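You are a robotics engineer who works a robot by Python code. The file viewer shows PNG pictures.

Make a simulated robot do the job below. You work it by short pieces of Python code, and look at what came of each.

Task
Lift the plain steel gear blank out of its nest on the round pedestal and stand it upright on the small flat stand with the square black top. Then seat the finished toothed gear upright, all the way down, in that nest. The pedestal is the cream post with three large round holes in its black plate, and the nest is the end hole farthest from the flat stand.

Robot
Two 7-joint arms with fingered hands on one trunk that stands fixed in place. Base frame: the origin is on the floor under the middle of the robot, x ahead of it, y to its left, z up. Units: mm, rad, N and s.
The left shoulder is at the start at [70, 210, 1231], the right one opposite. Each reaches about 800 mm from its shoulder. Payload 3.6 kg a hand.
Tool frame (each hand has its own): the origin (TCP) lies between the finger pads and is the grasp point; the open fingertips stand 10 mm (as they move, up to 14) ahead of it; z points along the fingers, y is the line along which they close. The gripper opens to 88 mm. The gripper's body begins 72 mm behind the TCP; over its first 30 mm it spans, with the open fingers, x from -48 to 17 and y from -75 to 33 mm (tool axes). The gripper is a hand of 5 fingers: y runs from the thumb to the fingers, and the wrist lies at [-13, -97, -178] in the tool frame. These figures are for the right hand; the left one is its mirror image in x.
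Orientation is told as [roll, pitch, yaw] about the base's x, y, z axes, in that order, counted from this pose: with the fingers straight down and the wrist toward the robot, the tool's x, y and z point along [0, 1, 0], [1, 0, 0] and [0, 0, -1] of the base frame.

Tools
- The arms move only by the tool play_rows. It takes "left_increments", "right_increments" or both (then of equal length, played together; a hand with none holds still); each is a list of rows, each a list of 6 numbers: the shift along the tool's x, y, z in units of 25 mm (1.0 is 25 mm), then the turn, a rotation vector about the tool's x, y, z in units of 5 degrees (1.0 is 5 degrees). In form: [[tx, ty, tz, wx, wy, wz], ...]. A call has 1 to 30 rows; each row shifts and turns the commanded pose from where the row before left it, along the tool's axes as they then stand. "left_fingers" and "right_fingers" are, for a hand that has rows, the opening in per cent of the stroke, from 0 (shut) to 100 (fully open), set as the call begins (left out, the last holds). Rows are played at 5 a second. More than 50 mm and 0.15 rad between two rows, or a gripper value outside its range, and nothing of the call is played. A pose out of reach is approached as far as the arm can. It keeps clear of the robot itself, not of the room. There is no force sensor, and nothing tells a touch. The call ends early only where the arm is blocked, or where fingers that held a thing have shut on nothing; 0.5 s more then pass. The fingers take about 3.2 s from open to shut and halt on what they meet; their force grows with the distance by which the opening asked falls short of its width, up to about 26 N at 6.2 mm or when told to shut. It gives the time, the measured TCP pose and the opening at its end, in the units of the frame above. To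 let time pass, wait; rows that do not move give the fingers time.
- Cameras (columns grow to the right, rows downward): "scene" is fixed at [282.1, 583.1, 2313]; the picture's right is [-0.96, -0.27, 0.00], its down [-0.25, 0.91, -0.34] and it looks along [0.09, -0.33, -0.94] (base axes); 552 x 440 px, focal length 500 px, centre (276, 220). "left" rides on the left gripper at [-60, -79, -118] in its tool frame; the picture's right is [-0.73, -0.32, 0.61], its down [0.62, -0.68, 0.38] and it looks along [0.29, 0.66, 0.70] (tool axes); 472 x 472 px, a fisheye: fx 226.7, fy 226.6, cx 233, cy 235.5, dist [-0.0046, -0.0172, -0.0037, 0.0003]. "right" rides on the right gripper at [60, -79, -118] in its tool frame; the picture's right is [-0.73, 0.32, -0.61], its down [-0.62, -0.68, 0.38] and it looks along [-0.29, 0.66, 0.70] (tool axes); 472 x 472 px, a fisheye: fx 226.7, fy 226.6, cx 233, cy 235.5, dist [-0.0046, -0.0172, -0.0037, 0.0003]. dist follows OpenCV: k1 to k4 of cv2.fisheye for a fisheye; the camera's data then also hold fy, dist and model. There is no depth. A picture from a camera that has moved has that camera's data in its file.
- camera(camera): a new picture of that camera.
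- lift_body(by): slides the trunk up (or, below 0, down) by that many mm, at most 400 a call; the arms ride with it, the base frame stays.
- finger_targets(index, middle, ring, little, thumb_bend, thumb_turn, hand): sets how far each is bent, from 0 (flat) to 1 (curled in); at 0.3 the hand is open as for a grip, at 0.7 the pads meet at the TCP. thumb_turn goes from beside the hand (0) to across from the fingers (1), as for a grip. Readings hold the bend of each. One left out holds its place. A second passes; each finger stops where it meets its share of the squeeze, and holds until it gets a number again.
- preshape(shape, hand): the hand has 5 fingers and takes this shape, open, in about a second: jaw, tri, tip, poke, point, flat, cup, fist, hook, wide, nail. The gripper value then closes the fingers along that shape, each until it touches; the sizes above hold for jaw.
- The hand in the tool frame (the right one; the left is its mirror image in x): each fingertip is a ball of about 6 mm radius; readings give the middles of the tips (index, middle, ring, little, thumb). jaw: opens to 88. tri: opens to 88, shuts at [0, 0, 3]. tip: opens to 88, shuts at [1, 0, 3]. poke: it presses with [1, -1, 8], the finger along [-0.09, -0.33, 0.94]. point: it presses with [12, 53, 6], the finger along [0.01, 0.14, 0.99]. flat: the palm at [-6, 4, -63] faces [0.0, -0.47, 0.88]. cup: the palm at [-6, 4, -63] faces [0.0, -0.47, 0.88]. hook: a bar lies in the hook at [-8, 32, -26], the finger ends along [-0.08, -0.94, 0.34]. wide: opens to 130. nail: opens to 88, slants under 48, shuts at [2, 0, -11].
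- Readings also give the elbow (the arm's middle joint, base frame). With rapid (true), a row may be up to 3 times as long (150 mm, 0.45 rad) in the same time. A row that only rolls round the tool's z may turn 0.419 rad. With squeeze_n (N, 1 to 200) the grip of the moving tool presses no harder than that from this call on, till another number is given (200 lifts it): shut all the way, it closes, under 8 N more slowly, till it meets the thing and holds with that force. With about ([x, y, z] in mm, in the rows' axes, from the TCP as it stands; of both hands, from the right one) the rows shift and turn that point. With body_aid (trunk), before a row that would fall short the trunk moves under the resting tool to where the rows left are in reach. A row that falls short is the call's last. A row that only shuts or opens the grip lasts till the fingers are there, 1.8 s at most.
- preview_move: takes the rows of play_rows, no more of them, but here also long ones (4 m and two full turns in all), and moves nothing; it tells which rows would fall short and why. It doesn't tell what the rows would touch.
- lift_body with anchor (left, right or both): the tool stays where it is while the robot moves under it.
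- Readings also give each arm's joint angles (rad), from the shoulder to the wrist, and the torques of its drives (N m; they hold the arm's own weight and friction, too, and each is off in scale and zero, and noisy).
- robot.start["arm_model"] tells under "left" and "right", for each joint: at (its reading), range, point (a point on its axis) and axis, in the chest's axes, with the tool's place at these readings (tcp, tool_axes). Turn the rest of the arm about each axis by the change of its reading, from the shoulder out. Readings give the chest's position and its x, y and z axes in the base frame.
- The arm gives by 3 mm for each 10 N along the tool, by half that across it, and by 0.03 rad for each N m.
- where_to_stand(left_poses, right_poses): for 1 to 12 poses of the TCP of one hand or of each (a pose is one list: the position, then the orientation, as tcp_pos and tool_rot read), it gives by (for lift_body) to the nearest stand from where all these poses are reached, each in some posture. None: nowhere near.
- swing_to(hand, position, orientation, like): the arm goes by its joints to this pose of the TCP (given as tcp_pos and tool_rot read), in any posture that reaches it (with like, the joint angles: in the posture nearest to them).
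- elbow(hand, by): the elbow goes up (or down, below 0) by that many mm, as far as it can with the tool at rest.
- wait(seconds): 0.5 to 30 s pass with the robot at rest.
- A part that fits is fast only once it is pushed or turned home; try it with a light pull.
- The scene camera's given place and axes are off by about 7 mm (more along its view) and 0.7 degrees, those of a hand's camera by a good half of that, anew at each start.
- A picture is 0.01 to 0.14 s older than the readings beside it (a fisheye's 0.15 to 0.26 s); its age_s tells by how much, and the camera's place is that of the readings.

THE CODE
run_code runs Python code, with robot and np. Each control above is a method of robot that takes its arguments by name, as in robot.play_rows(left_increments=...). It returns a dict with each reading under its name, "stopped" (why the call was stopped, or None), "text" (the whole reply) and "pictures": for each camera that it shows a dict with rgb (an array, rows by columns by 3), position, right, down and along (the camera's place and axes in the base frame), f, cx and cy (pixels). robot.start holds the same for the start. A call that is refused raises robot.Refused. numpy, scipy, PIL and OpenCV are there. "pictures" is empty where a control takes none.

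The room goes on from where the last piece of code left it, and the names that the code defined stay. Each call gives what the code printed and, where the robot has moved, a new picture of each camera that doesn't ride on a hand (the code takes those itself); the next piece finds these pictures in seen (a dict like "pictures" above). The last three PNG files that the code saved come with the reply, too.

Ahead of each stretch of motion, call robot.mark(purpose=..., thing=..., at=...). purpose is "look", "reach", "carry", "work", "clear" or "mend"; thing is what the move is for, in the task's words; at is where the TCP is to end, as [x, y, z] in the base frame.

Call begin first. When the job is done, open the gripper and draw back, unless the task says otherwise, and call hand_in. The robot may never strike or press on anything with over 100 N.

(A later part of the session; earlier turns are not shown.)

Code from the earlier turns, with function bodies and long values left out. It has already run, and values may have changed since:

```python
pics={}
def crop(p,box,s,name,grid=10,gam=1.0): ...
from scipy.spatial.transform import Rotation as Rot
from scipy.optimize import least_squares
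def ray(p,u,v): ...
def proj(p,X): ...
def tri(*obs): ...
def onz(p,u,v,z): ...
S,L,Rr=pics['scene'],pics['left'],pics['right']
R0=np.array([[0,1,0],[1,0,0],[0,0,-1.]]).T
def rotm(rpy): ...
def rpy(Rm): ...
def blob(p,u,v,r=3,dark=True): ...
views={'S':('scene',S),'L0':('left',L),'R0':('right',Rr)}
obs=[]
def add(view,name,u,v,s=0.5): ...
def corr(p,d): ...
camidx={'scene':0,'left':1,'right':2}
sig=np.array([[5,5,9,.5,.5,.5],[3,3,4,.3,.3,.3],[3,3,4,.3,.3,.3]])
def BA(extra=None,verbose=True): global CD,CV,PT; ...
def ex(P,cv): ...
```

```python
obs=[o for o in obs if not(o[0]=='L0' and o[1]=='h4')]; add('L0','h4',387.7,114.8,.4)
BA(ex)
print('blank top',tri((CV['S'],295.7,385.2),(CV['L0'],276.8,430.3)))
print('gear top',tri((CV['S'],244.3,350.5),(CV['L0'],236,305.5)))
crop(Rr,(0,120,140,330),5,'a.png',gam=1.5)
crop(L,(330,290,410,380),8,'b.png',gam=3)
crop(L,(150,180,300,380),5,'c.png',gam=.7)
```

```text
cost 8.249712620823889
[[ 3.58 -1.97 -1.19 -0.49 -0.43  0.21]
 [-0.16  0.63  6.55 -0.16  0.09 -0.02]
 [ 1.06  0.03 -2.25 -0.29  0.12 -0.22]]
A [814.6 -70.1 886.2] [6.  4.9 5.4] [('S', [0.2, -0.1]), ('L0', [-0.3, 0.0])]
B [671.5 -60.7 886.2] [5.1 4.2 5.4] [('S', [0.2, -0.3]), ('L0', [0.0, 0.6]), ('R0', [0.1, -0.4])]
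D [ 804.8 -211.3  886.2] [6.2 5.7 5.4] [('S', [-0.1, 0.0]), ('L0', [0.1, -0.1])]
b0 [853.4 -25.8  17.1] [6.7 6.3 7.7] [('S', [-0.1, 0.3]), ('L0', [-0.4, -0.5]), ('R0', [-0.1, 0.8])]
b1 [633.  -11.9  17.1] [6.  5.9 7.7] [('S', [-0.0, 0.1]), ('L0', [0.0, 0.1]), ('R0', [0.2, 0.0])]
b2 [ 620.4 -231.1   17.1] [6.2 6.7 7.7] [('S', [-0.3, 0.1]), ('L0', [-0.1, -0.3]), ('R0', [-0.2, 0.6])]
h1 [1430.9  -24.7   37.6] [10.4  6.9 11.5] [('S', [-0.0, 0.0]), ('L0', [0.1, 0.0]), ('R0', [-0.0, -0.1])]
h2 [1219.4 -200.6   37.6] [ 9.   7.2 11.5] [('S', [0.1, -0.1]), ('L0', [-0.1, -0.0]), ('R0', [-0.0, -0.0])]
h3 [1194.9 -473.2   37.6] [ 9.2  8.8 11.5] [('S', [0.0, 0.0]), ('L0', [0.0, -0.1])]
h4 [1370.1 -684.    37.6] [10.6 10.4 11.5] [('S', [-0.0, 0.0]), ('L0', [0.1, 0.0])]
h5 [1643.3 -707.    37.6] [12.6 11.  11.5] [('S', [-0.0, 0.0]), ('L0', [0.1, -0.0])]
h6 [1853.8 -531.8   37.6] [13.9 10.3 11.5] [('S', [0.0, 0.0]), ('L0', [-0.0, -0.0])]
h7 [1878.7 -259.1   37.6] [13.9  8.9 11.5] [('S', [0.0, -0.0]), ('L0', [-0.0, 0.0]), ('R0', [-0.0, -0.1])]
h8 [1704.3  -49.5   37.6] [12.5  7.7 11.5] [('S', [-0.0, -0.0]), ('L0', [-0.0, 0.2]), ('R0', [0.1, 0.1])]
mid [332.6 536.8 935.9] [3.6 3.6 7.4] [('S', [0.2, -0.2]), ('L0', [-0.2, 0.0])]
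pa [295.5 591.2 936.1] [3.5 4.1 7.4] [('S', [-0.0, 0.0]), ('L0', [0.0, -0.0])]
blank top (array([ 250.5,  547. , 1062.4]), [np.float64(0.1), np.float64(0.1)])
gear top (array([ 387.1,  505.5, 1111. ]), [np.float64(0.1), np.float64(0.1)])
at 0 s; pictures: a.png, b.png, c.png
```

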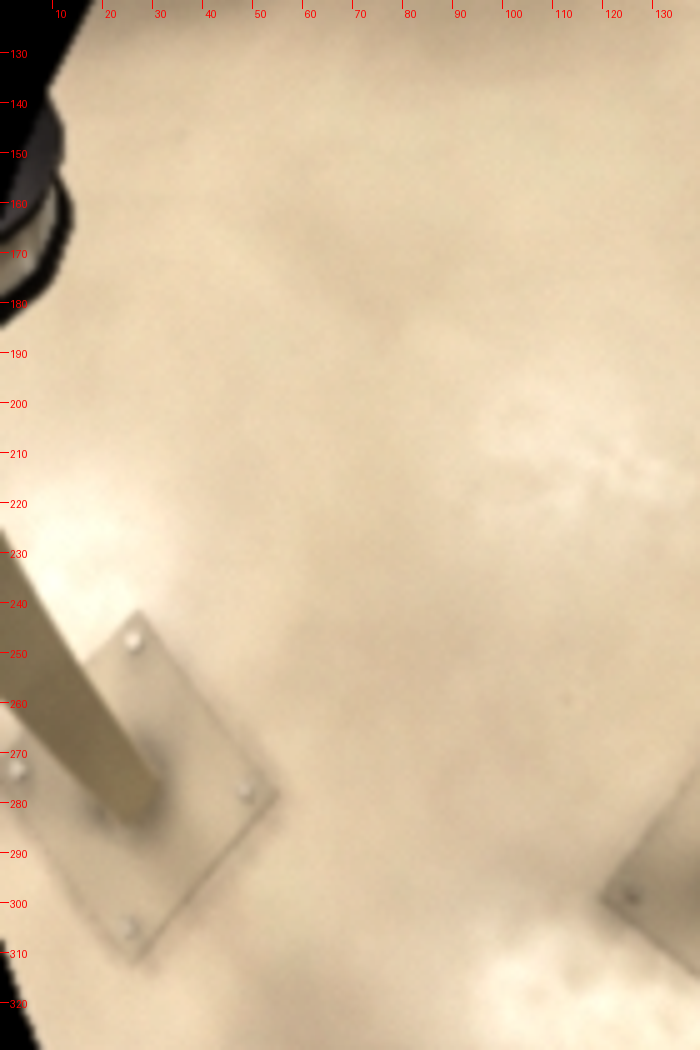

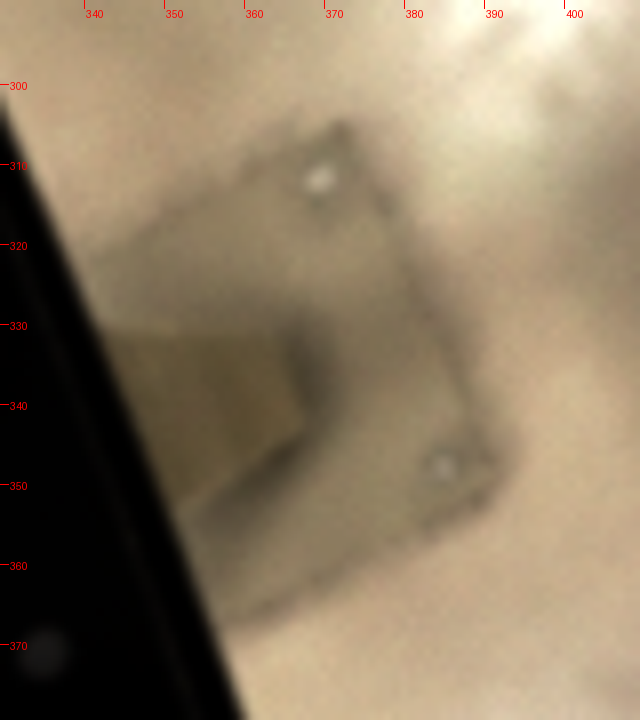

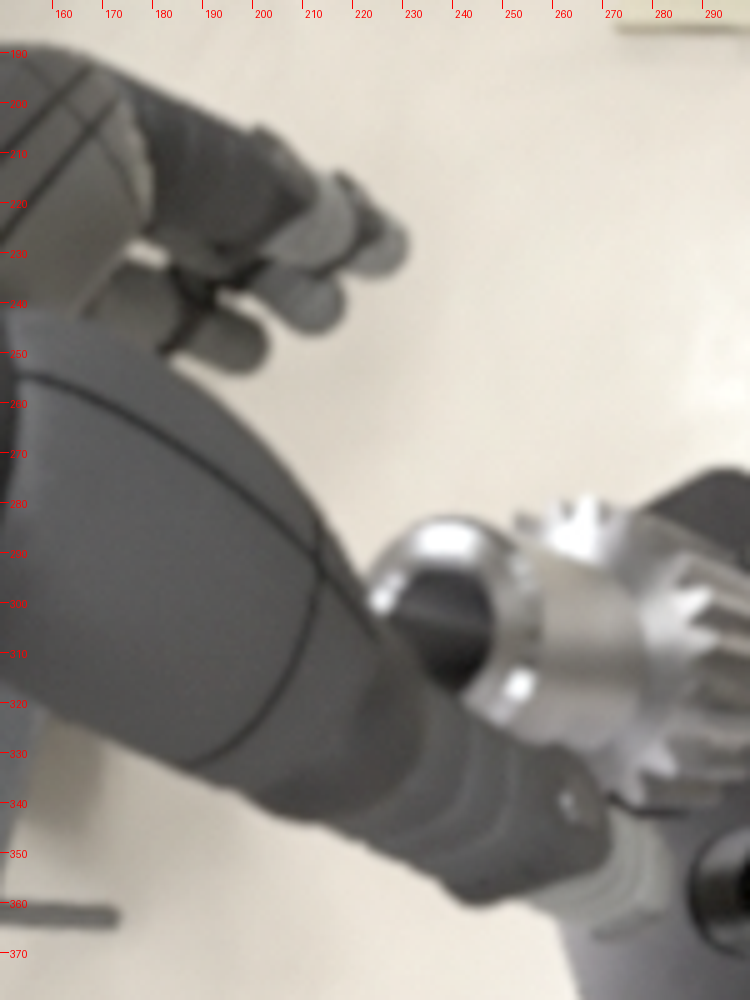

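```python
add('L0','f0',369.4,311.7);add('R0','f0',48.8,277.7)
add('L0','f1',384.9,347.7);add('R0','f1',25.3,305)
add('S','f2',237.2,398);add('R0','f2',26.5,247.4)
add('S','f3',284.8,419);add('R0','f3',3,273.5)
st=robot.start
T0=np.array(st['left_tcp_pos']);Q0=rotm(st['left_tool_rot'])
tips=np.array(st['left_fingertips'])@Q0.T+T0
print(proj(L,tips).round(1),proj(CV['L0'],tips).round(1))
def ex(P,cv):
    z=np.array([P['h%d'%i][2] for i in range(1,9)]); r=list((z-z.mean())/0.5)
    z=np.array([P[k][2] for k in ['b0','b1','b2','f0','f1','f2','f3']]); r+=list((z-z.mean())/1.5)+[(z.mean()-15)/8]
    z=np.array([P[k][2] for k in 'ABCD' if k in P]); r+=list((z-z.mean())/0.3)
    z=np.array([P[k][2] for k in ['mid','pa','pb','pc','pd','far','nest'] if k in P]); r+=list((z-z.mean())/0.7)
    return r
add('S','btop',295.7,385.2);add('L0','btop',276.8,430.3)
add('S','gtop',244.3,350.5,1);add('L0','gtop',236,305.5,.7)
BA(ex)
from PIL import ImageDraw
def circ(c,r,ax=(0,0,1),n=72):
    ax=np.array(ax,float);ax/=np.linalg.norm(ax);a=np.cross(ax,[1,0,0.01]);a/=np.linalg.norm(a);b=np.cross(ax,a)
    t=np.linspace(0,2*np.pi,n+1);return np.array(c)+r*(np.outer(np.cos(t),a)+np.outer(np.sin(t),b))
def over(p,box,s,name,curves,gam=.7):
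    im=crop(p,box,s,name,gam=gam);d=ImageDraw.Draw(im)
    for i,c in enumerate(curves):
        uv=(proj(p,c)-box[:2]+.5)*s
        col=['red','lime','cyan','yellow','magenta','orange'][i%6]
        for x,y in uv: d.ellipse([x-1,y-1,x+1,y+1],fill=col)
    im.save(name)
b=PT['btop'];g=PT['gtop'];zp=PT['mid'][2]
cs=[circ(b,22),circ(b-[0,0,60],22),circ(b-[0,0,60],41),circ(b-[0,0,90],41),circ([b[0],b[1],zp],41),circ(PT['mid'],22),circ(g,22),circ(g-[0,0,60],22),circ(g-[0,0,60],41),circ(g-[0,0,90],41),circ([g[0],g[1],zp],21)]
over(CV['L0'],(205,260,385,460),5,'b.png',cs)
over(CV['S'],(200,305,330,435),8,'a.png',cs)
```

```text
[[225.1 223.9]
 [212.6 235.2]
 [198.8 244.6]
 [175.6 248.1]
 [268.8 341.6]] [[224.6 221.9]
 [211.6 233.7]
 [197.4 243.5]
 [173.3 247. ]
 [270.5 345. ]]
cost 9.596400946778154
[[ 3.21 -2.39  0.39 -0.53 -0.45  0.25]
 [ 0.29  0.4   8.13 -0.17  0.08 -0.02]
 [ 1.02 -0.31 -4.42 -0.29  0.11 -0.26]]
A [815.3 -69.7 885.2] [6.  4.8 5.4] [('S', [0.2, -0.1]), ('L0', [-0.3, -0.0])]
B [672.4 -60.5 885.2] [5.1 4.1 5.4] [('S', [0.2, -0.4]), ('L0', [0.1, 0.5]), ('R0', [0.0, -0.4])]
D [ 805.5 -210.7  885.2] [6.1 5.5 5.4] [('S', [-0.1, 0.0]), ('L0', [0.1, -0.1])]
b0 [854.3 -25.1  15.6] [6.8 6.2 7.4] [('S', [-0.0, 0.3]), ('L0', [-0.4, -0.4]), ('R0', [0.0, 0.6])]
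b1 [633.7 -11.3  15.6] [6.1 5.8 7.4] [('S', [0.1, 0.1]), ('L0', [0.0, 0.2]), ('R0', [0.3, -0.2])]
b2 [ 621.1 -230.6   15.5] [6.3 6.6 7.4] [('S', [-0.2, 0.0]), ('L0', [-0.1, -0.2]), ('R0', [-0.2, 0.4])]
btop [ 251.6  547.3 1060.9] [3.4 3.4 5.3] [('S', [-0.0, 0.0]), ('L0', [0.0, 0.0])]
f0 [434.3 417.3  15.5] [5.8 5.2 7.4] [('L0', [0.1, -0.1]), ('R0', [-0.1, -0.1])]
f1 [214.4 443.6  15.5] [6.  5.2 7.4] [('L0', [0.0, -0.1]), ('R0', [-0.1, 0.0])]
f2 [460.5 638.3  15.6] [6.  5.7 7.3] [('S', [-0.3, -0.0]), ('R0', [-0.2, 0.3])]
f3 [238.8 665.   15.5] [5.9 5.8 7.3] [('S', [-0.1, -0.0]), ('R0', [-0.1, 0.1])]
gtop [ 388.2  505.6 1109.6] [3.8 3.4 5.4] [('S', [-0.1, -0.1]), ('L0', [-0.0, 0.0])]
h1 [1431.6  -23.9   36.9] [10.1  6.8 11. ] [('S', [-0.0, 0.0]), ('L0', [0.1, 0.0]), ('R0', [0.0, -0.1])]
h2 [1220.1 -199.8   36.9] [ 8.8  7.  11. ] [('S', [0.1, -0.1]), ('L0', [-0.1, 0.0]), ('R0', [-0.0, -0.1])]
h3 [1195.5 -472.1   36.9] [ 9.1  8.4 11. ] [('S', [0.0, 0.0]), ('L0', [0.0, -0.1])]
h4 [1370.5 -682.7   36.9] [10.5  9.9 11.1] [('S', [-0.0, -0.0]), ('L0', [0.1, 0.1])]
h5 [1643.6 -705.9   36.9] [12.3 10.5 11.1] [('S', [-0.1, 0.0]), ('L0', [0.1, -0.0])]
h6 [1854.2 -531.    36.9] [13.6  9.9 11.1] [('S', [0.0, 0.0]), ('L0', [-0.0, -0.0])]
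h7 [1879.3 -258.4   36.9] [13.5  8.7 11.1] [('S', [0.0, -0.0]), ('L0', [-0.0, -0.0]), ('R0', [-0.0, -0.0])]
h8 [1705.1  -48.7   36.9] [12.1  7.5 11. ] [('S', [-0.0, 0.0]), ('L0', [-0.0, 0.2]), ('R0', [0.2, 0.1])]
mid [333.8 537.1 934.2] [3.6 3.4 6.2] [('S', [0.2, -0.2]), ('L0', [-0.2, 0.0])]
pa [296.6 591.5 934.4] [3.5 3.7 6.1] [('S', [0.0, 0.1]), ('L0', [0.0, -0.0])]
at 0 s; pictures: b.png, a.png
```

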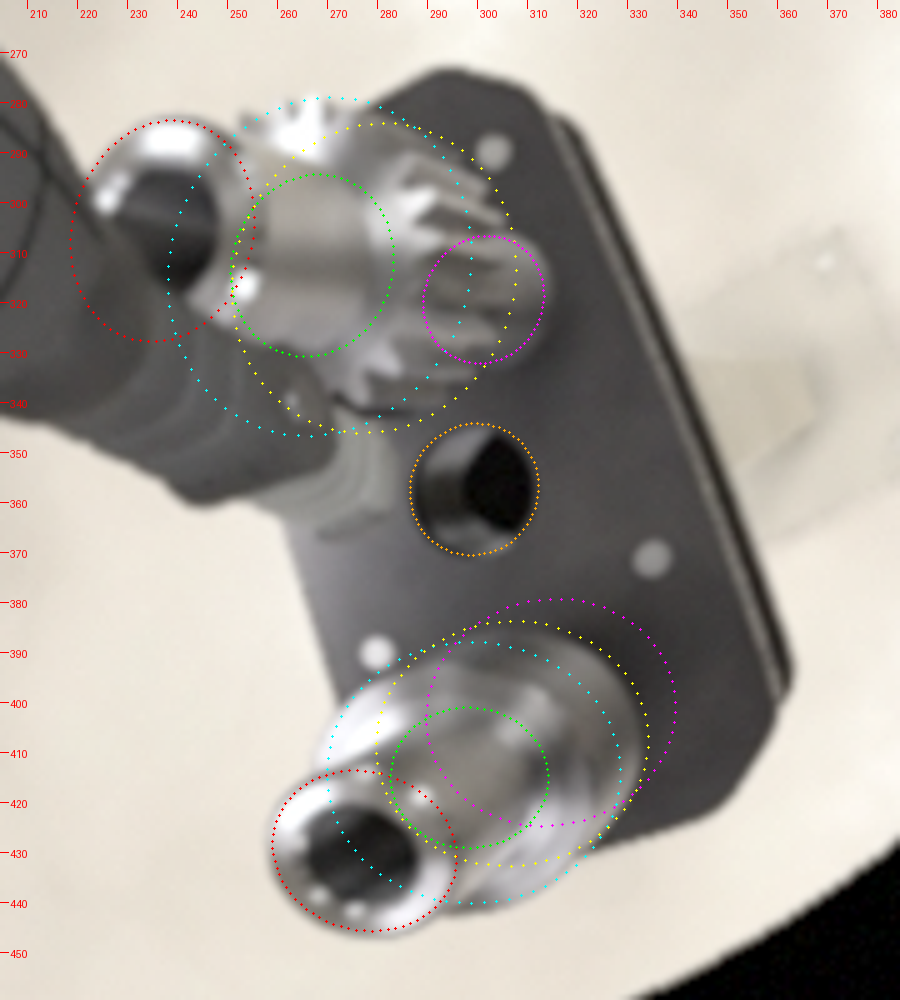

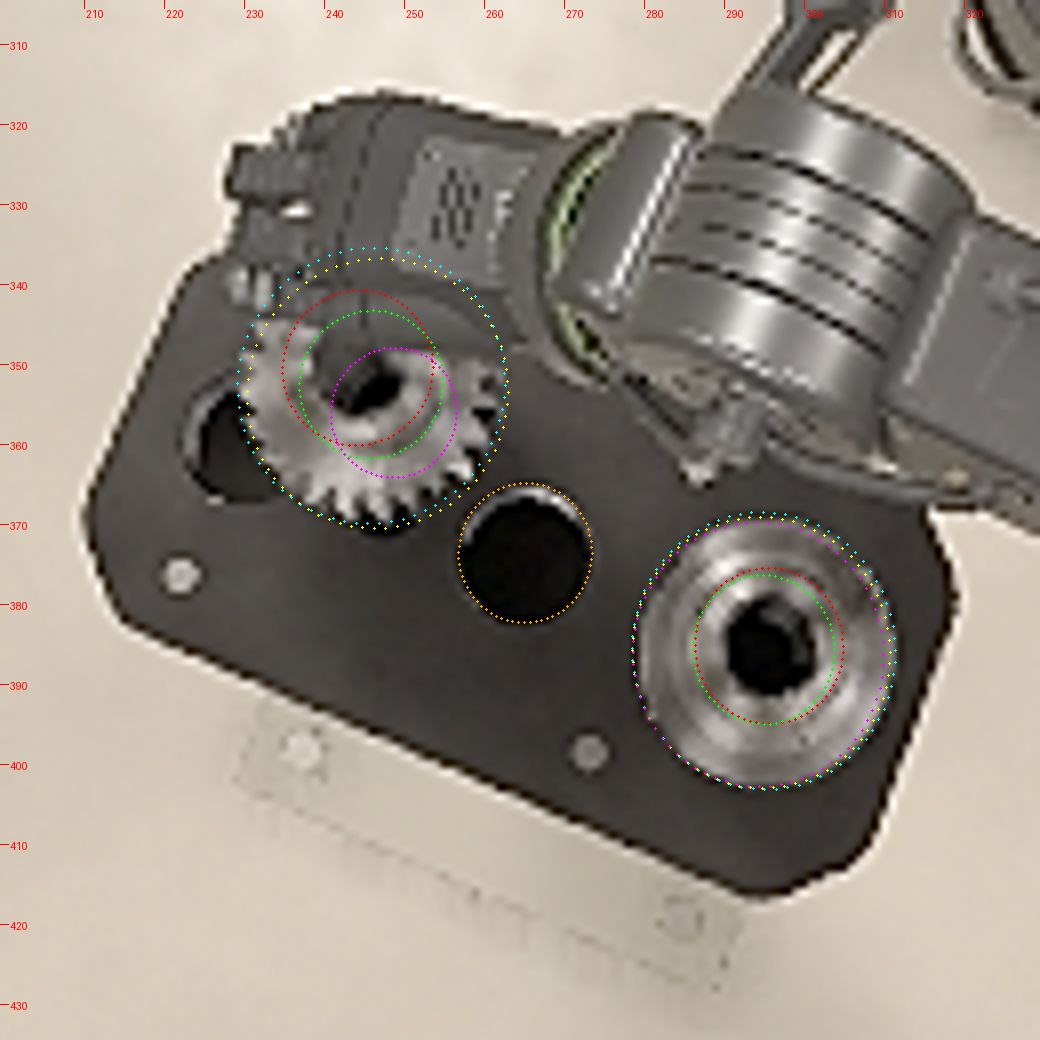

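```python
AM=st['arm_model']['left']
qat=np.array(AM['at']);rng=np.array(AM['range']);JP=np.array(AM['point']);JA=np.array(AM['axis']);JA/=np.linalg.norm(JA,axis=1)[:,None]
CH=np.array(st['chest position']);CA=np.array(st['chest axes']).T
def fk(q,dz=0):
    Rm=np.eye(3);t=np.zeros(3);pts=[]
    for i in range(7):
        pts.append(Rm@JP[i]+t)
        Ri=Rot.from_rotvec(JA[i]*(q[i]-qat[i])).as_matrix();ti=JP[i]-Ri@JP[i]
        t=Rm@ti+t;Rm=Rm@Ri
    c=CH+[0,0,dz]
    return CA@(Rm@np.array(AM['tcp'])+t)+c,CA@Rm@np.array(AM['tool_axes']).T,np.array(pts)@CA.T+c
def side(az,tilt=0):
    a=np.radians(az);t=np.radians(tilt)
    z=np.array([np.cos(a)*np.cos(t),np.sin(a)*np.cos(t),-np.sin(t)]);y=np.array([-np.sin(a),np.cos(a),0]);return np.c_[np.cross(y,z),y,z]
def ik(P,Q,q0,dz=0,w=0.02):
    def f(q):
        p,Rm,_=fk(q,dz);return np.r_[(p-P)/10,Rot.from_matrix(Rm@Q.T).as_rotvec()*30,(q-q0)*w]
    s=least_squares(f,np.clip(q0,rng[:,0]+.051,rng[:,1]-.051),bounds=(rng[:,0]+.05,rng[:,1]-.05));return s.x,np.linalg.norm(s.fun[:6])
np.set_printoptions(precision=2,suppress=True,linewidth=160)
for nm,P,azs in [('blank',[251,547,1040],[-30,-15,0,15,30,45]),('gear',[388,505,1089],[-30,-15,0,15,30]),('stand',[739,-135,1040],[-70,-55,-40])]:
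    for az in azs:
        q,e=ik(np.array(P),side(az),qat)
        w=robot.where_to_stand(left_poses=[list(map(float,P))+rpy(side(az)).tolist()])
        print(nm,az,q,round(e,2),fk(q)[2][3],fk(q)[2][5],w['text'][:100])
```

```text
blank -30 [ 2.05  2.52 -2.12  1.74  2.81 -0.6  -0.17] 5.85 [-130.79  409.9  1109.12] [  83.49  600.13 1049.45] by: 0.0
blank -15 [ 1.59  2.5  -2.32  2.08  1.33  0.62  1.41] 0.0 [-161.57  411.61 1204.79] [  54.09  499.45 1027.5 ] by: 0.0
blank 0 [ 1.64  2.52 -2.39  2.24  1.86  0.76  0.85] 0.0 [-164.82  405.77 1192.06] [  73.1   450.12 1027.48] by: 0.0
blank 15 [ 1.78  2.52 -2.5   2.35  2.16  1.03  0.47] 0.0 [-158.05  403.9  1157.28] [ 104.24  407.37 1027.46] by: 0.0
blank 30 [ 1.85  2.43 -2.52  2.43  2.37  1.36  0.28] 1.97 [-135.06  424.22 1146.6 ] [ 136.93  386.36 1045.37] by: 0.0
blank 45 [ 2.07  2.52 -2.52  2.36  2.42  1.36  0.1 ] 6.06 [-127.59  403.53 1094.41] [ 160.72  401.84 1044.05] by: 0.0
gear -30 [ 1.24  2.05 -1.94  2.07  1.66  0.67  1.34] 0.0 [ -43.65  495.05 1257.96] [ 185.5   510.03 1076.49] by: 0.0
gear -15 [ 1.23  2.02 -1.96  2.23  2.16  0.89  0.86] 0.0 [ -36.08  498.09 1256.5 ] [ 191.09  457.46 1076.48] by: 0.0
gear 0 [ 0.89  1.88 -1.69  2.34  2.48  1.32  0.71] 0.0 [  15.78  510.74 1269.79] [ 210.1   408.12 1076.47] by: 0.0
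gear 15 [ 2.04  2.05 -2.52  2.39  2.59  1.36  0.18] 1.61 [ -30.68  490.66 1152.47] [ 231.31  379.22 1084.62] by: 0.0
gear 30 [ 2.28  2.27 -2.52  2.42  2.65  1.36 -0.12] 6.78 [ -54.59  455.87 1092.45] [ 228.9   384.37 1105.99] by: 0.0
stand -70 [ 1.14 -0.13 -1.35  0.5   1.35  0.25  1.35] 0.0 [ 346.09  142.75 1110.66] [ 587.1    -0.98 1027.5 ] by: -200.0
stand -55 [ 0.82 -0.35 -0.35  0.72 -1.35 -0.18  2.95] 0.63 [ 296.79   94.93 1055.95] [ 554.33  -42.15 1032.74] by: -100.0
stand -40 [ 0.82 -0.35 -0.57  0.78 -1.21 -0.58  2.95] 2.17 [ 293.18   89.62 1054.89] [ 530.22  -81.72 1044.19] by: -100.0
at 0 s; pictures: scene
```

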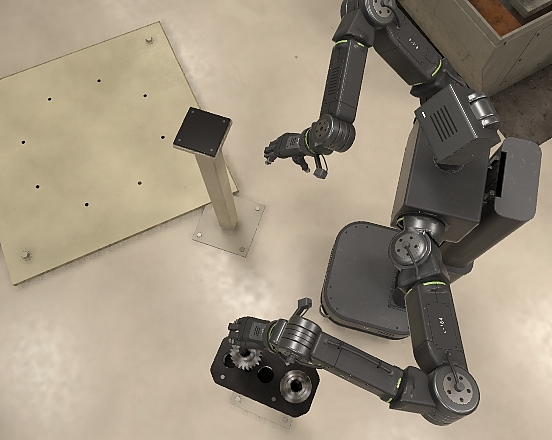

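```python
import time
def rod(a,t):
    K=np.array([[0,-a[2],a[1]],[a[2],0,-a[0]],[-a[1],a[0],0]]);return np.eye(3)+np.sin(t)*K+(1-np.cos(t))*K@K
TCPm=np.array(AM['tcp']);TAm=np.array(AM['tool_axes']).T
def fkj(q,dz=0):
    Rm=np.eye(3);t=np.zeros(3);pts=[];axs=[]
    for i in range(7):
        pts.append(Rm@JP[i]+t);axs.append(Rm@JA[i])
        Ri=rod(JA[i],q[i]-qat[i]);t=Rm@(JP[i]-Ri@JP[i])+t;Rm=Rm@Ri
    c=CH+[0,0,dz];p=CA@(Rm@TCPm+t)+c;pts=np.array(pts)@CA.T+c;axs=np.array(axs)@CA.T
    return p,CA@Rm@TAm,pts,np.r_[np.cross(axs,p-pts).T,axs.T]
def ikm(P,Q,q,dz=0,n=80,k=0.05):
    q=np.array(q,float)
    for i in range(n):
        p,Rm,pts,J=fkj(q,dz);J=J.copy();J[:3]/=300
        e=np.r_[(P-p)/300,Rot.from_matrix(Q@Rm.T).as_rotvec()]
        Ji=J.T@np.linalg.inv(J@J.T+1e-3*np.eye(6))
        gm=np.exp(-(q-rng[:,0])*4)-np.exp(-(rng[:,1]-q)*4)
        N=np.eye(7)-np.linalg.pinv(J)@J
        d=Ji@e+(N@gm*k*5 if i<n-8 else 0)
        q=np.clip(q+d*min(1,.3/np.abs(d).max()),rng[:,0],rng[:,1])
    return q,np.linalg.norm(e),np.minimum(q-rng[:,0],rng[:,1]-q).min(),pts
for tilt in [0,30,45]:
  for dz in [0,-120]:
    for nm,P,azs in [('blank',[251,547,1040],[-15,0,15,30]),('gear',[388,505,1089],[-30,-10,10]),('stand',[739,-135,1040],[-75,-60])]:
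        for az in azs:
            q,e,m,pts=ikm(np.array(P),side(az,tilt),qat,dz)
            print(tilt,dz,nm,az,q,round(e,3),round(m,2),pts[3].round())
```

```text
0 0 blank -15 [ 2.1   2.57 -2.18  2.13  2.8  -0.24 -0.37] 0.555 0.0 [-132.  397. 1092.]
0 0 blank 0 [ 1.27  2.23 -2.34  2.24  1.94  1.14  1.01] 0.0 0.22 [-101.  465. 1263.]
0 0 blank 15 [ 1.59  2.32 -2.48  2.35  2.18  1.23  0.62] 0.0 0.08 [-126.  446. 1203.]
0 0 blank 30 [ 2.02  2.52 -2.57  2.4   2.27  1.34  0.19] 0.102 0.0 [-136.  401. 1104.]
0 0 gear -30 [ 2.23  2.45 -2.27  2.07  2.2  -0.1   0.4 ] 0.0 0.12 [ -94.  423. 1080.]
0 0 gear -10 [ 1.18  1.99 -1.93  2.27  2.28  1.02  0.77] 0.0 0.24 [ -25.  502. 1259.]
0 0 gear 10 [ 2.48  2.52 -2.57  2.38 -0.59 -0.99  2.84] 0.115 0.0 [ -58.  401. 1026.]
0 0 stand -75 [ 1.2  -0.2  -1.51  0.27  0.85  0.35  2.03] 0.0 0.2 [ 345.  119. 1124.]
0 0 stand -60 [ 0.85 -0.4  -0.13  0.63 -0.26  0.04  1.67] 0.0 0.0 [ 301.   87. 1066.]
0 -120 blank -15 [ 1.86  2.57 -1.86  2.32  2.32 -0.1   0.49] 0.409 0.0 [-159.  401. 1032.]
0 -120 blank 0 [ 0.82  2.49 -1.82  2.46  2.13  1.05  1.14] 0.0 0.05 [-102.  417. 1260.]
0 -120 blank 15 [ 1.11  2.47 -1.86  2.51  2.52  1.18  0.65] 0.153 0.0 [-133.  423. 1201.]
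0 -120 blank 30 [ 2.02  2.57 -2.17  2.51 -0.43 -1.32  2.94] 0.234 0.0 [-141.  397.  987.]
0 -120 gear -30 [ 1.47  2.25 -1.65  2.2   1.95  0.18  1.16] 0.0 0.31 [-100.  467. 1125.]
0 -120 gear -10 [ 0.78  2.26 -1.29  2.42  2.59  0.88  0.82] 0.0 0.09 [ -46.  465. 1239.]
0 -120 gear 10 [ 2.39  2.22 -2.26  2.51 -0.14 -1.28  2.75] 0.038 0.0 [-30. 469. 976.]
0 -120 stand -75 [ 1.18 -0.03 -0.98  0.83  0.73 -0.13  1.72] 0.0 0.38 [ 359.  178. 1009.]
0 -120 stand -60 [ 1.03 -0.14 -0.75  0.96 -0.31 -0.41  2.42] 0.0 0.26 [339. 148. 974.]
30 0 blank -15 [ 0.54  2.32 -1.78  2.27  1.97  0.8   1.06] 0.0 0.24 [ -33.  453. 1389.]
30 0 blank 0 [ 1.58  2.57 -2.05  2.42 -0.08 -0.57  2.73] 0.054 0.0 [-173.  399. 1215.]
30 0 blank 15 [ 1.7   2.53 -2.13  2.51 -0.1  -1.02  2.77] 0.027 0.0 [-164.  405. 1185.]
30 0 blank 30 [ 1.99  2.48 -2.29  2.51 -0.13 -1.41  2.71] 0.056 0.0 [-131.  417. 1121.]
30 0 gear -30 [ 0.58  2.21 -1.3   2.19  2.21  0.4   0.87] 0.0 0.32 [ -11.  474. 1368.]
30 0 gear -10 [ 1.75  2.17 -1.93  2.38  0.28 -0.83  2.5 ] 0.0 0.13 [ -75.  479. 1193.]
30 0 gear 10 [ 1.86  1.97 -2.06  2.46  0.16 -1.41  2.79] 0.0 0.01 [ -19.  502. 1190.]
30 0 stand -75 [ 1.27 -0.08 -1.27  0.63  0.9  -0.36  1.49] 0.0 0.32 [ 362.  157. 1148.]
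30 0 stand -60 [ 1.22 -0.11 -1.24  0.77  0.24 -0.62  2.17] 0.0 0.29 [ 357.  150. 1135.]
30 -120 blank -15 [ 0.93  2.57 -1.54  2.36  1.95  0.17  1.15] 0.258 0.0 [-122.  402. 1256.]
30 -120 blank 0 [ 1.69  2.57 -1.55  2.51  0.81 -0.77  2.08] 0.18 0.0 [-170.  402. 1082.]
30 -120 blank 15 [ 1.62  2.57 -1.54  2.51  0.52 -1.12  2.51] 0.201 0.0 [-171.  402. 1098.]
30 -120 blank 30 [ 1.3   2.39 -1.4   2.51  0.47 -1.41  2.97] 0.239 0.0 [-127.  440. 1167.]
30 -120 gear -30 [ 0.66  2.45 -1.06  2.2   2.09  0.08  1.2 ] 0.0 0.12 [ -53.  426. 1292.]
30 -120 gear -10 [ 1.46  2.16 -1.28  2.39  0.8  -0.92  2.33] 0.0 0.13 [ -74.  481. 1134.]
30 -120 gear 10 [ 1.    2.05 -0.91  2.47  0.67 -1.35  2.83] 0.0 0.05 [ -23.  493. 1191.]
30 -120 stand -75 [ 1.48 -0.02 -1.29  0.78  1.   -0.56  1.56] 0.0 0.38 [ 376.  176. 1089.]
30 -120 stand -60 [ 1.47 -0.05 -1.33  0.88  0.55 -0.78  2.11] 0.0 0.35 [ 374.  166. 1088.]
45 0 blank -15 [ 1.28  2.51 -1.81  2.33  0.37 -0.35  2.3 ] 0.0 0.05 [-153.  413. 1291.]
45 0 blank 0 [ 1.35  2.48 -1.83  2.46  0.27 -0.74  2.53] 0.0 0.05 [-151.  421. 1272.]
45 0 blank 15 [ 1.46  2.38 -1.87  2.51  0.27 -1.17  2.66] 0.045 0.0 [-133.  442. 1243.]
45 0 blank 30 [ 1.34  2.18 -1.78  2.51  0.35 -1.41  2.97] 0.093 0.0 [ -81.  478. 1256.]
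45 0 gear -30 [ 1.24  2.13 -1.47  2.22  0.88 -0.49  1.91] 0.0 0.29 [ -61.  485. 1278.]
45 0 gear -10 [ 1.3   2.05 -1.48  2.37  0.57 -0.96  2.41] 0.0 0.15 [ -41.  495. 1264.]
45 0 gear 10 [ 0.85  1.91 -1.09  2.41  0.57 -1.38  2.83] 0.0 0.03 [  20.  508. 1292.]
45 0 stand -75 [ 1.38 -0.2  -1.32  0.45  1.   -0.57  1.3 ] 0.0 0.2 [ 361.  121. 1180.]
45 0 stand -60 [ 1.38 -0.23 -1.4   0.55  0.62 -0.74  1.88] 0.0 0.18 [ 358.  113. 1179.]
45 -120 blank -15 [ 1.75  2.57 -1.41  2.35  1.3  -0.95  1.43] 0.01 0.0 [-168.  401. 1071.]
45 -120 blank 0 [ 1.59  2.55 -1.37  2.48  1.01 -1.03  1.94] 0.0 0.01 [-169.  404. 1111.]
45 -120 blank 15 [ 1.29  2.49 -1.26  2.51  0.85 -1.18  2.46] 0.087 0.0 [-146.  418. 1181.]
45 -120 blank 30 [ 0.94  2.42 -1.05  2.51  0.88 -1.38  2.89] 0.112 0.0 [ -94.  432. 1247.]
45 -120 gear -30 [ 1.26  2.16 -1.07  2.17  1.42 -0.78  1.55] 0.0 0.35 [ -67.  480. 1168.]
45 -120 gear -10 [ 1.    2.18 -0.86  2.31  1.08 -0.98  2.21] 0.0 0.2 [ -51.  475. 1211.]
45 -120 gear 10 [ 0.55  2.24 -0.52  2.35  1.05 -1.22  2.72] 0.0 0.16 [  -2.  459. 1276.]
45 -120 stand -75 [ 1.6  -0.17 -1.36  0.51  1.18 -0.75  1.3 ] 0.0 0.23 [ 367.  129. 1125.]
45 -120 stand -60 [ 1.63 -0.2  -1.47  0.59  0.92 -0.88  1.8 ] 0.0 0.2 [ 364.  120. 1130.]
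at 0 s; pictures: none, as the robot has not moved
```

```python
from scipy.spatial.transform import Slerp
from math import comb
last=dict(st)
def cur(h='left'): return np.array(last[h+'_tcp_pos']),rotm(last[h+'_tool_rot'])
def ease(n):
    t=np.arange(1,n+1)/n; return 0.5*(t*t*(3-2*t))+0.5*(0.5-0.5*np.cos(np.pi*t))
def bez(P,s):
    P=np.array(P,float);n=len(P)-1
    return sum(comb(n,i)*np.outer((1-s)**(n-i)*s**i,P[i]) for i in range(n+1))
def path(ctrl,Q1,n,h='left',start=None,rs=None):
    p0,Q0=start or cur(h); s=ease(n)
    Ps=bez([p0]+list(ctrl),s); Qs=Slerp([0,1],Rot.from_matrix([Q0,Q0 if Q1 is None else Q1]))(np.clip(rs(s) if rs else s,0,1)).as_matrix()
    return list(zip(Ps,Qs))
def rows(poses,h='left'):
    p,Q=cur(h);out=[]
    for P,Qn in poses:
        out.append(np.r_[Q.T@(P-p)/25,np.degrees(Rot.from_matrix(Q.T@Qn).as_rotvec())/5].round(5).tolist());p,Q=P,Qn
    return out
def azel(Q):
    z=Q[:,2];return np.degrees([np.arctan2(z[1],z[0]),-np.arcsin(z[2]),np.arcsin(Q[2,1])])
def show(r):
    global last
    last.update({k:v for k,v in r.items()})
    print('stopped',r['stopped'],'t',r['time_s'])
    for k in ['left_tcp_pos','left_width','left_bend','left_fingertips','left_joint angles','left_joint torques','left_elbow','right_tcp_pos','chest position']: print(k,r.get(k))
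    print('az,tilt,roll',azel(cur()[1]))
handpts=np.array([[x,y,z] for x in(-17,15,48) for y,z in[(55,8),(62,-30),(45,-65),(0,-63),(-33,-72),(-75,-100),(33,-100)]]+[[0,-50,8],[10,-57,-30],[58,-97,-178],[58,-65,-135],[-75,-90,-118]],float)
def clear(poses,tops):
    out=[]
    for P,Q in poses:
        W=handpts@Q.T+P;m=1e9
        for t in tops:
            r=np.hypot(*(W-t)[:,:2].T)
            for R_,z in[(23,t[2]),(41,t[2]-52)]:
                m=min(m,np.hypot(np.clip(r-R_,0,None),np.clip(W[:,2]-z,0,None)).min())
        out.append(round(m))
    return out
pl=path([[300,490,1185],[195,540,1165],[192,547,1088]],side(0),26)
pr=path([[420,-250,1160]],Rot.from_euler('z',0.15).as_matrix()@R0,26,'right')
print(clear(pl,[PT['btop'],PT['gtop']]))
rl,rr=rows(pl),rows(pr,'right')
print(np.linalg.norm(np.array(rl)[:,3:],axis=1).max()*5)
print(robot.preview_move(left_increments=rl,right_increments=rr)['text'])
```

```text
[57, 57, 57, 57, 58, 58, 58, 60, 65, 72, 80, 90, 86, 78, 69, 62, 56, 52, 50, 49, 50, 51, 52, 49, 47, 46]
7.076661189784347
left hand would fall short: row 13, 14, 15, 16, 17, 18, 19, 20, 21, 22, 23, 24 (row 13: joint 2 at its end (1 is at the shoulder); short by 14.0 mm and 0.122 rad; another posture of the arm reaches the last pose; with body_aid the robot looks for a place from which the rows are in reach)
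left fingertips at the last pose, as now bent (base frame): [[193.0, 595.0, 1093.0], [194.0, 596.0, 1079.0], [191.0, 596.0, 1065.0], [175.0, 594.0, 1052.0], [192.0, 496.0, 1087.0]]
right fingertips at the last pose, as now bent (base frame): [[467.0, -240.0, 1158.0], [470.0, -253.0, 1157.0], [473.0, -267.0, 1160.0], [473.0, -280.0, 1176.0], [370.0, -259.0, 1159.0]]
at 0 s; pictures: scene
```

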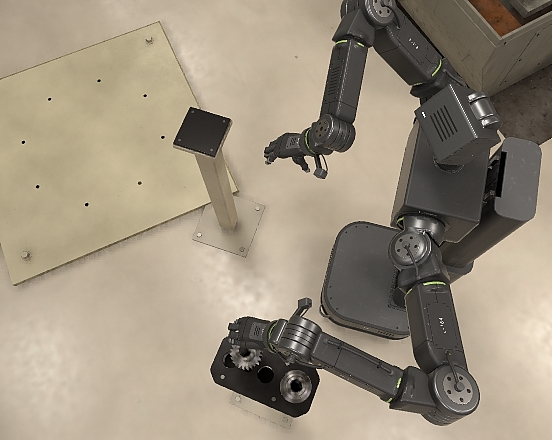

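```python
def pv(poses): 
    t=robot.preview_move(left_increments=rows(poses))['text'];return t.split('\n')[0][:330]
for az in [0,6]:
  for c in [[[350,540,1180],[225,560,1165],[212,546,1088]],[[370,600,1180],[225,600,1150],[212,546,1088]]]:
    pl=path(c,side(az),24)
    print(az,c,min(clear(pl,[PT['btop'],PT['gtop']])),pv(pl))
    more=[(np.array([251,547,1048.]),side(az)),(np.array([251,547,1115.]),side(az))]
    print('   ',pv(pl+more))
```

```text
0 [[350, 540, 1180], [225, 560, 1165], [212, 546, 1088]] 38 left hand would fall short: row 13, 14, 15, 16, 17, 18, 19, 20, 21, 23 (row 13: joint 2 at its end (1 is at the shoulder); short by 7.0 mm and 0.052 rad; another posture of the arm reaches the last pose; with body_aid the robot looks for a place from which the rows are in reach)
    left hand would fall short: row 13, 14, 15, 16, 17, 18, 19, 20, 21, 22, 23, 24, 25, 26 (row 13: joint 2 at its end (1 is at the shoulder); short by 7.0 mm and 0.052 rad; another posture of the arm reaches the last pose; with body_aid the robot looks for a place from which the rows are in reach)
0 [[370, 600, 1180], [225, 600, 1150], [212, 546, 1088]] 38 left hand would fall short: row 14, 15, 16, 17, 18, 19, 20, 21, 22, 23 (row 14: joint 2 at its end (1 is at the shoulder); short by 3.0 mm and 0.017 rad; another posture of the arm reaches the last pose; with body_aid the robot looks for a place from which the rows are in reach)
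    left hand would fall short: row 14, 15, 16, 17, 18, 19, 20, 21, 22, 23, 24, 25, 26 (row 14: joint 2 at its end (1 is at the shoulder); short by 3.0 mm and 0.017 rad; another posture of the arm reaches the last pose; with body_aid the robot looks for a place from which the rows are in reach)
6 [[350, 540, 1180], [225, 560, 1165], [212, 546, 1088]] 40 left hand would fall short: row 13, 14, 15, 16, 17, 18, 19, 20, 21, 22 (row 13: joint 2 at its end (1 is at the shoulder); short by 12.0 mm and 0.105 rad; another posture of the arm reaches the last pose; with body_aid the robot looks for a place from which the rows are in reach)
    left hand would fall short: row 13, 14, 15, 16, 17, 18, 19, 20, 21, 22, 23, 24, 25, 26 (row 13: joint 2 at its end (1 is at the shoulder); short by 12.0 mm and 0.105 rad; another posture of the arm reaches the last pose; with body_aid the robot looks for a place from which the rows are in reach)
6 [[370, 600, 1180], [225, 600, 1150], [212, 546, 1088]] 40 left hand would fall short: row 14, 15, 16, 17, 18, 19, 20, 21, 22, 23 (row 14: joint 2 at its end (1 is at the shoulder); short by 7.0 mm and 0.052 rad; another posture of the arm reaches the last pose; with body_aid the robot looks for a place from which the rows are in reach)
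    left hand would fall short: row 14, 15, 16, 17, 18, 19, 20, 21, 22, 23, 24, 25, 26 (row 14: joint 2 at its end (1 is at the shoulder); short by 7.0 mm and 0.052 rad; another posture of the arm reaches the last pose; with body_aid the robot looks for a place from which the rows are in reach)
at 0 s; pictures: scene
```

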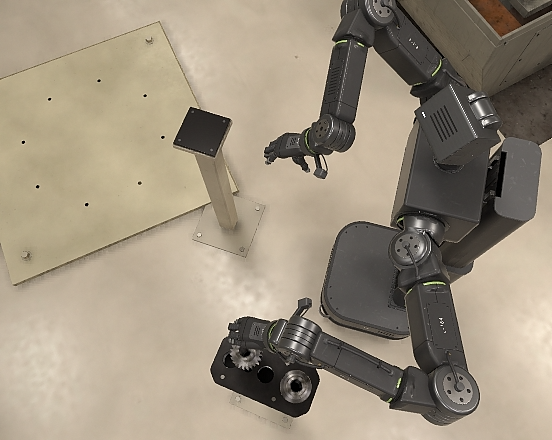

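```python
for dz in [60,110,160]:
  for az in [-5,3,10]:
    D=np.array([0,0,dz])
    c=np.array([[350,540,1180+dz*.3],[225,560,1165],[208,546,1088]])-D
    pl=path(c,side(az),24)
    more=[(np.array([251,547,1048.])-D,side(az)),(np.array([251,547,1115.])-D,side(az))]
    print(dz,az,pv(pl+more)[:200])
    for P in [[208,546,1088],[251,547,1048.],[251,547,1115.]]:
        q,e,m,pts=ikm(np.array(P),side(az),[1.27,2.23,-2.34,2.24,1.94,1.14,1.01],dz);print('    ',q,round(e,3),round(m,2))
```

```text
60 -5 left hand would fall short: row 14, 15, 16, 17, 18, 19, 20, 21, 22, 23, 24, 25, 26 (row 14: joint 2 at its end (1 is at the shoulder); short by 12.0 mm and 0.105 rad; another posture of the arm reache
     [ 1.24  2.3  -2.43  2.15  1.69  1.13  1.22] 0.0 0.14
     [ 1.49  2.2  -2.57  2.05  1.75  1.1   1.11] 0.017 0.0
     [ 1.15  2.25 -2.24  2.22  1.86  1.1   1.13] 0.0 0.29
60 3 left hand would fall short: row 13, 14, 15, 16, 17, 18, 19, 20, 21, 22, 23, 24, 25, 26 (row 13: joint 2 at its end (1 is at the shoulder); short by 5.0 mm and 0.035 rad; another posture of the arm rea
     [ 1.31  2.33 -2.47  2.23  1.84  1.17  1.05] 0.0 0.1
     [ 1.6   2.25 -2.57  2.12  1.89  1.13  0.92] 0.102 0.0
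     [ 1.25  2.27 -2.29  2.3   2.02  1.15  0.94] 0.0 0.21
60 10 left hand would fall short: row 13, 14, 15, 16, 17, 18, 19, 20, 21, 22, 23, 24, 25, 26 (row 13: joint 2 at its end (1 is at the shoulder); short by 10.0 mm and 0.087 rad; another posture of the arm re
     [ 1.41  2.37 -2.5   2.29  1.96  1.2   0.88] 0.0 0.06
     [ 1.74  2.34 -2.57  2.18  1.98  1.13  0.74] 0.174 0.0
     [ 1.4   2.3  -2.36  2.36  2.15  1.2   0.76] 0.0 0.16
110 -5 left hand would fall short: row 14, 15, 16, 17, 18, 19, 20, 21, 22, 23, 24, 25, 26 (row 14: joint 2, 5 at its end (1 is at the shoulder); short by 7.0 mm and 0.087 rad; another posture of the arm reac
     [ 1.59  2.41 -2.57  2.01  1.53  0.97  1.21] 0.084 0.0
     [ 0.53  1.62 -2.12  1.91  2.08  1.41  1.33] 0.389 0.0
     [ 1.35  2.16 -2.48  2.1   1.8   1.15  1.12] 0.0 0.09
110 3 left hand would fall short: row 13, 14, 15, 16, 17, 18, 19, 20, 21, 22, 23, 24, 25, 26 (row 13: joint 2 at its end (1 is at the shoulder); short by 5.0 mm and 0.035 rad; another posture of the arm rea
     [ 1.64  2.44 -2.57  2.09  1.7   1.02  1.01] 0.142 0.0
     [ 0.43  1.6  -2.01  2.    2.22  1.41  1.26] 0.492 0.0
     [ 1.5   2.23 -2.54  2.17  1.93  1.15  0.93] 0.0 0.02
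110 10 left hand would fall short: row 13, 14, 15, 16, 17, 18, 19, 20, 21, 22, 23, 24, 25, 26 (row 13: joint 2 at its end (1 is at the shoulder); short by 9.0 mm and 0.07 rad; another posture of the arm reac
     [ 1.71  2.49 -2.57  2.15  1.82  1.06  0.85] 0.191 0.0
     [ 0.34  1.58 -1.89  2.07  2.33  1.41  1.21] 0.595 0.0
     [ 1.65  2.3  -2.57  2.22  2.03  1.17  0.75] 0.057 0.0
160 -5 left hand would fall short: row 14, 15, 16, 17, 18, 19, 20, 21, 22, 23, 24, 25, 26 (row 14: joint 2, 5 at its end (1 is at the shoulder); short by 10.0 mm and 0.07 rad; another posture of the arm reac
     [ 1.89  2.57 -2.57  1.86  1.23  0.76  1.31] 0.209 0.0
     [-1.1   1.24 -0.23  1.71  1.85  1.41  1.24] 0.023 0.0
     [ 1.06  1.75 -2.53  1.95  1.99  1.41  1.26] 0.226 0.0
160 3 left hand would fall short: row 14, 15, 16, 17, 18, 19, 20, 21, 22, 23, 24, 25, 26 (row 14: joint 2, 5 at its end (1 is at the shoulder); short by 20.0 mm and 0.14 rad; another posture of the arm reac
     [ 1.9   2.57 -2.57  1.94  1.47  0.82  1.06] 0.297 0.0
     [-1.1   0.99 -0.    1.77  1.81  1.27  1.05] 0.0 0.05
     [ 0.96  1.7  -2.45  2.04  2.16  1.41  1.2 ] 0.38 0.0
160 10 left hand would fall short: row 13, 14, 15, 16, 17, 18, 19, 20, 21, 22, 23, 24, 25, 26 (row 13: joint 2 at its end (1 is at the shoulder); short by 11.0 mm and 0.07 rad; another posture of the arm rea
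     [ 1.93  2.57 -2.57  2.01  1.64  0.92  0.87] 0.377 0.0
     [-1.04  0.82  0.08  1.82  1.83  1.19  0.89] 0.0 0.11
     [ 0.79  1.65 -2.3   2.11  2.3   1.41  1.17] 0.532 0.0
at 0 s; pictures: scene
```

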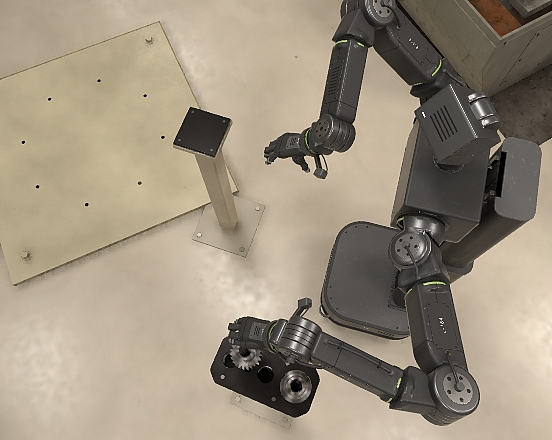

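```python
def sim(poses,q,dz=0):
    q=np.array(q,float);out=[]
    for P,Q in poses:
        for i in range(12):
            p,Rm,pts,J=fkj(q,dz);J=J.copy();J[:3]/=300
            e=np.r_[(P-p)/300,Rot.from_matrix(Q@Rm.T).as_rotvec()]
            d=J.T@np.linalg.solve(J@J.T+1e-4*np.eye(6),e)
            q=q+d*min(1,.05/np.abs(d).max())
        out.append(q.copy())
    return np.array(out)
pl=path([[370,600,1180],[225,600,1150],[212,546,1088]],side(0),24)
print(sim(pl+[(np.array([251,547,1048.]),side(0)),(np.array([251,547,1115.]),side(0))],qat)[8:])
rs=np.random.RandomState(0)
for az in [0,15,30,50,70]:
    sols=[]
    for k in range(14):
        q,e,m,pts=ikm(np.array([251,547,1080.]),side(az),rs.uniform(rng[:,0],rng[:,1]),0,n=70)
        if e<.01 and not any(np.abs(q-s).max()<.3 for s in sols): sols.append(q);print(az,q,round(m,2),pts[3].round())
```

```text
[[ 1.33  2.26 -1.3   1.95  2.12 -0.62  0.07]
 [ 1.41  2.31 -1.39  1.96  2.17 -0.56  0.06]
 [ 1.48  2.37 -1.48  1.98  2.22 -0.5   0.06]
 [ 1.56  2.43 -1.55  2.    2.26 -0.44  0.06]
 [ 1.62  2.5  -1.63  2.04  2.29 -0.38  0.07]
 [ 1.68  2.57 -1.69  2.07  2.31 -0.33  0.09]
 [ 1.74  2.65 -1.75  2.11  2.34 -0.27  0.1 ]
 [ 1.79  2.72 -1.81  2.15  2.35 -0.21  0.11]
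 [ 1.83  2.78 -1.87  2.19  2.37 -0.15  0.13]
 [ 1.86  2.84 -1.92  2.23  2.38 -0.1   0.14]
 [ 1.9   2.89 -1.96  2.26  2.38 -0.05  0.14]
 [ 1.93  2.93 -2.    2.29  2.39 -0.    0.15]
 [ 1.95  2.97 -2.04  2.31  2.39  0.04  0.15]
 [ 1.97  2.99 -2.06  2.33  2.39  0.06  0.15]
 [ 1.98  3.01 -2.08  2.34  2.39  0.08  0.15]
 [ 1.99  3.01 -2.08  2.34  2.39  0.09  0.15]
 [ 2.13  2.95 -2.23  2.26  2.32  0.15  0.08]
 [ 1.88  2.81 -2.09  2.4   2.51  0.32  0.14]]
0 [-0.5  -0.06  1.26  2.33 -2.01  0.57 -2.11] 0.18 [-70. 220. 956.]
0 [ 1.1   2.3  -2.15  2.33 -1.14 -1.12 -2.11] 0.18 [-103.  455. 1301.]
0 [-0.47 -0.07  1.28  2.33  1.15 -0.6   1.  ] 0.18 [-61. 217. 951.]
15 [-0.54 -0.1   1.07  2.45  0.23 -0.48  1.8 ] 0.06 [-77. 205. 960.]
15 [-0.17 -0.25  1.31  2.45  0.69 -0.68  1.1 ] 0.06 [ 27. 161. 929.]
15 [-0.96  0.19  0.87  2.45  2.58  0.58 -0.27] 0.06 [-163.  290. 1045.]
15 [-0.22 -0.23  1.27  2.45 -2.49  0.64 -1.96] 0.06 [ 11. 166. 931.]
15 [ 1.43  2.35 -2.29  2.45  2.28  1.23  0.61] 0.06 [-130.  444. 1240.]
30 [ 0.81 -0.4   1.87  2.5   0.72 -0.96  0.29] 0.0 [ 276.  117. 1021.]
30 [-0.71  0.09  0.77  2.5   2.47  0.86 -0.49] 0.01 [-111.  259.  985.]
30 [-0.38 -0.19  0.96  2.5  -0.36 -0.64  2.07] 0.01 [-27. 175. 940.]
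50 [ 1.63 -0.21  2.38  2.46 -2.11  0.98  2.51] 0.06 [ 375.  165. 1226.]
50 [-0.31 -0.09  0.68  2.46  2.11  1.05 -0.69] 0.06 [ -1. 200. 930.]
70 [ 0.03 -0.21  0.69  2.29  1.66  1.15 -0.67] 0.19 [101. 163. 927.]
at 0 s; pictures: none, as the robot has not moved
```

```python
Ppre=np.array([205,546,1095.])
qp,e,m,pts=ikm(Ppre,side(0),[1.1,2.3,-2.15,2.33,2.0,1.12,1.03]);print(qp,e,m,pts[3])
ps=[fkj(qat+(qp-qat)*s)[:2] for s in np.linspace(0,1,15)]
print(np.array([p for p,_ in ps]).round());print(clear(ps,[PT['btop'],PT['gtop']]))
a=path([[251,547,1048]],None,4,start=(Ppre,side(0)))
b=path([[251,547,1115]],None,4,start=a[-1])
c=path([[285,470,1120],[300,330,1120],[739,-135,1110]],side(-68),16,start=b[-1],rs=lambda s:1-(1-s)**2.5)
d=path([[739,-135,1048]],None,4,start=c[-1])
print(sim(a+b+c+d,qp))
```

```text
[ 0.97  2.42 -2.18  2.35  1.87  1.16  1.19] 8.004553765416792e-16 0.14988098763317703 [-115.2   431.53 1337.64]
[[ 370.  458. 1173.]
 [ 377.  456. 1154.]
 [ 382.  454. 1137.]
 [ 385.  455. 1122.]
 [ 384.  456. 1110.]
 [ 381.  460. 1099.]
 [ 375.  465. 1091.]
 [ 367.  473. 1085.]
 [ 355.  482. 1081.]
 [ 339.  492. 1079.]
 [ 320.  504. 1079.]
 [ 297.  516. 1081.]
 [ 270.  527. 1084.]
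 [ 239.  538. 1089.]
 [ 205.  546. 1095.]]
[57, 39, 25, 19, 15, 10, 6, 0, 0, 0, 1, 0, 25, 23, 43]
[[ 0.99  2.38 -2.19  2.34  1.88  1.17  1.17]
 [ 1.04  2.3  -2.21  2.31  1.93  1.19  1.11]
 [ 1.08  2.22 -2.24  2.27  1.97  1.22  1.07]
 [ 1.1   2.18 -2.25  2.26  1.98  1.24  1.05]
 [ 1.09  2.21 -2.22  2.28  1.99  1.21  1.05]
 [ 1.05  2.29 -2.13  2.33  2.01  1.15  1.05]
 [ 1.01  2.36 -2.05  2.38  2.04  1.09  1.05]
 [ 1.    2.39 -2.01  2.4   2.06  1.07  1.05]
 [ 0.99  2.39 -2.01  2.39  2.02  1.05  1.08]
 [ 0.98  2.4  -2.01  2.36  1.91  1.    1.17]
 [ 0.96  2.4  -1.99  2.32  1.74  0.96  1.31]
 [ 0.93  2.38 -1.97  2.28  1.55  0.94  1.46]
 [ 0.89  2.34 -1.92  2.25  1.39  0.95  1.59]
 [ 0.85  2.3  -1.86  2.25  1.27  0.95  1.65]
 [ 0.84  2.23 -1.79  2.29  1.22  0.9   1.65]
 [ 0.86  2.12 -1.71  2.36  1.27  0.77  1.56]
 [ 0.94  1.93 -1.64  2.42  1.51  0.61  1.3 ]
 [ 1.    1.62 -1.55  2.41  2.    0.54  0.81]
 [ 1.09  1.26 -1.53  2.28  2.43  0.59  0.39]
 [ 1.2   0.9  -1.56  2.03  2.61  0.64  0.24]
 [ 1.25  0.59 -1.56  1.7   2.67  0.6   0.23]
 [ 1.27  0.32 -1.53  1.33  2.65  0.5   0.26]
 [ 1.26  0.11 -1.47  0.99  2.54  0.36  0.33]
 [ 1.25  0.01 -1.42  0.82  2.43  0.29  0.39]
 [ 1.22 -0.01 -1.38  0.79  2.35  0.27  0.43]
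 [ 1.16 -0.04 -1.29  0.73  2.11  0.23  0.55]
 [ 1.12 -0.08 -1.26  0.64  1.79  0.22  0.83]
 [ 1.13 -0.1  -1.3   0.59  1.67  0.24  0.98]]
at 0 s; pictures: none, as the robot has not moved
```

```python
def elbow_up(q,by,dz=0):
    q=np.array(q,float);P,Q,pts,J=fkj(q,dz);z0=pts[3][2]
    for i in range(400):
        p,Rm,pts,J=fkj(q,dz)
        if abs(pts[3][2]-z0)>=abs(by):break
        n=np.linalg.svd(J/np.array([300,300,300,1,1,1])[:,None])[2][-1]
        if (fkj(q+.001*n,dz)[2][3][2]-pts[3][2])*by<0:n=-n
        q=sim([(P,Q)],q+.02*n,dz)[0]
    return q,pts[3]
for by in [100,140,170,190]:
    q,e=elbow_up(qat,by);print(by,q,e)
    for c in [[[340,520,1180],[215,560,1165],[205,546,1092]]]:
        pl=path(c,side(0),24)
        o=sim(pl+[(np.array([251,547,1048.]),side(0)),(np.array([251,547,1115.]),side(0))],q)
        print(o[[7,11,15,23,24,25]])
```

```text
100 [ 0.53  2.34 -0.65  2.09  2.17 -0.65 -0.02] [ -11.62  442.83 1414.76]
[[ 0.97  2.39 -1.12  2.13  2.35 -0.44 -0.05]
 [ 1.37  2.56 -1.52  2.19  2.49 -0.3  -0.09]
 [ 1.7   2.79 -1.8   2.26  2.58 -0.16 -0.08]
 [ 1.99  3.04 -2.06  2.35  2.61  0.05 -0.06]
 [ 2.16  2.97 -2.21  2.26  2.52  0.12 -0.14]
 [ 1.95  2.85 -2.08  2.4   2.68  0.29 -0.06]]
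140 [ 0.38  2.48 -0.67  2.09  2.47 -0.51 -0.26] [   4.98  411.95 1453.62]
[[ 0.83  2.44 -1.1   2.13  2.62 -0.37 -0.28]
 [ 1.29  2.57 -1.51  2.19  2.74 -0.26 -0.32]
 [ 1.66  2.78 -1.81  2.26  2.83 -0.14 -0.31]
 [ 2.    3.05 -2.05  2.35  2.85  0.05 -0.31]
 [ 2.18  2.99 -2.2   2.26  2.76  0.11 -0.39]
 [ 2.01  2.88 -2.06  2.4   2.89  0.26 -0.31]]
170 [ 0.25  2.62 -0.7   2.09  2.9  -0.42 -0.62] [  28.48  379.6  1484.06]
[[ 0.69  2.5  -1.09  2.13  3.02 -0.33 -0.64]
 [ 1.19  2.57 -1.51  2.19  3.14 -0.24 -0.68]
 [ 1.61  2.77 -1.82  2.26  3.22 -0.14 -0.69]
 [ 2.02  3.06 -2.04  2.35  3.23  0.05 -0.7 ]
 [ 2.21  3.01 -2.19  2.26  3.13  0.1  -0.79]
 [ 2.1   2.92 -2.04  2.4   3.24  0.25 -0.7 ]]
190 [ 0.14  2.73 -0.75  2.09  3.33 -0.42 -1.  ] [  53.67  350.92 1503.72]
[[ 0.56  2.56 -1.09  2.13  3.45 -0.34 -1.03]
 [ 1.07  2.58 -1.5   2.19  3.58 -0.27 -1.08]
 [ 1.54  2.76 -1.83  2.26  3.68 -0.16 -1.12]
 [ 2.04  3.07 -2.03  2.35  3.68  0.05 -1.16]
 [ 2.25  3.04 -2.17  2.26  3.57  0.11 -1.25]
 [ 2.21  2.98 -2.    2.4   3.65  0.29 -1.17]]
at 0 s; pictures: none, as the robot has not moved
```

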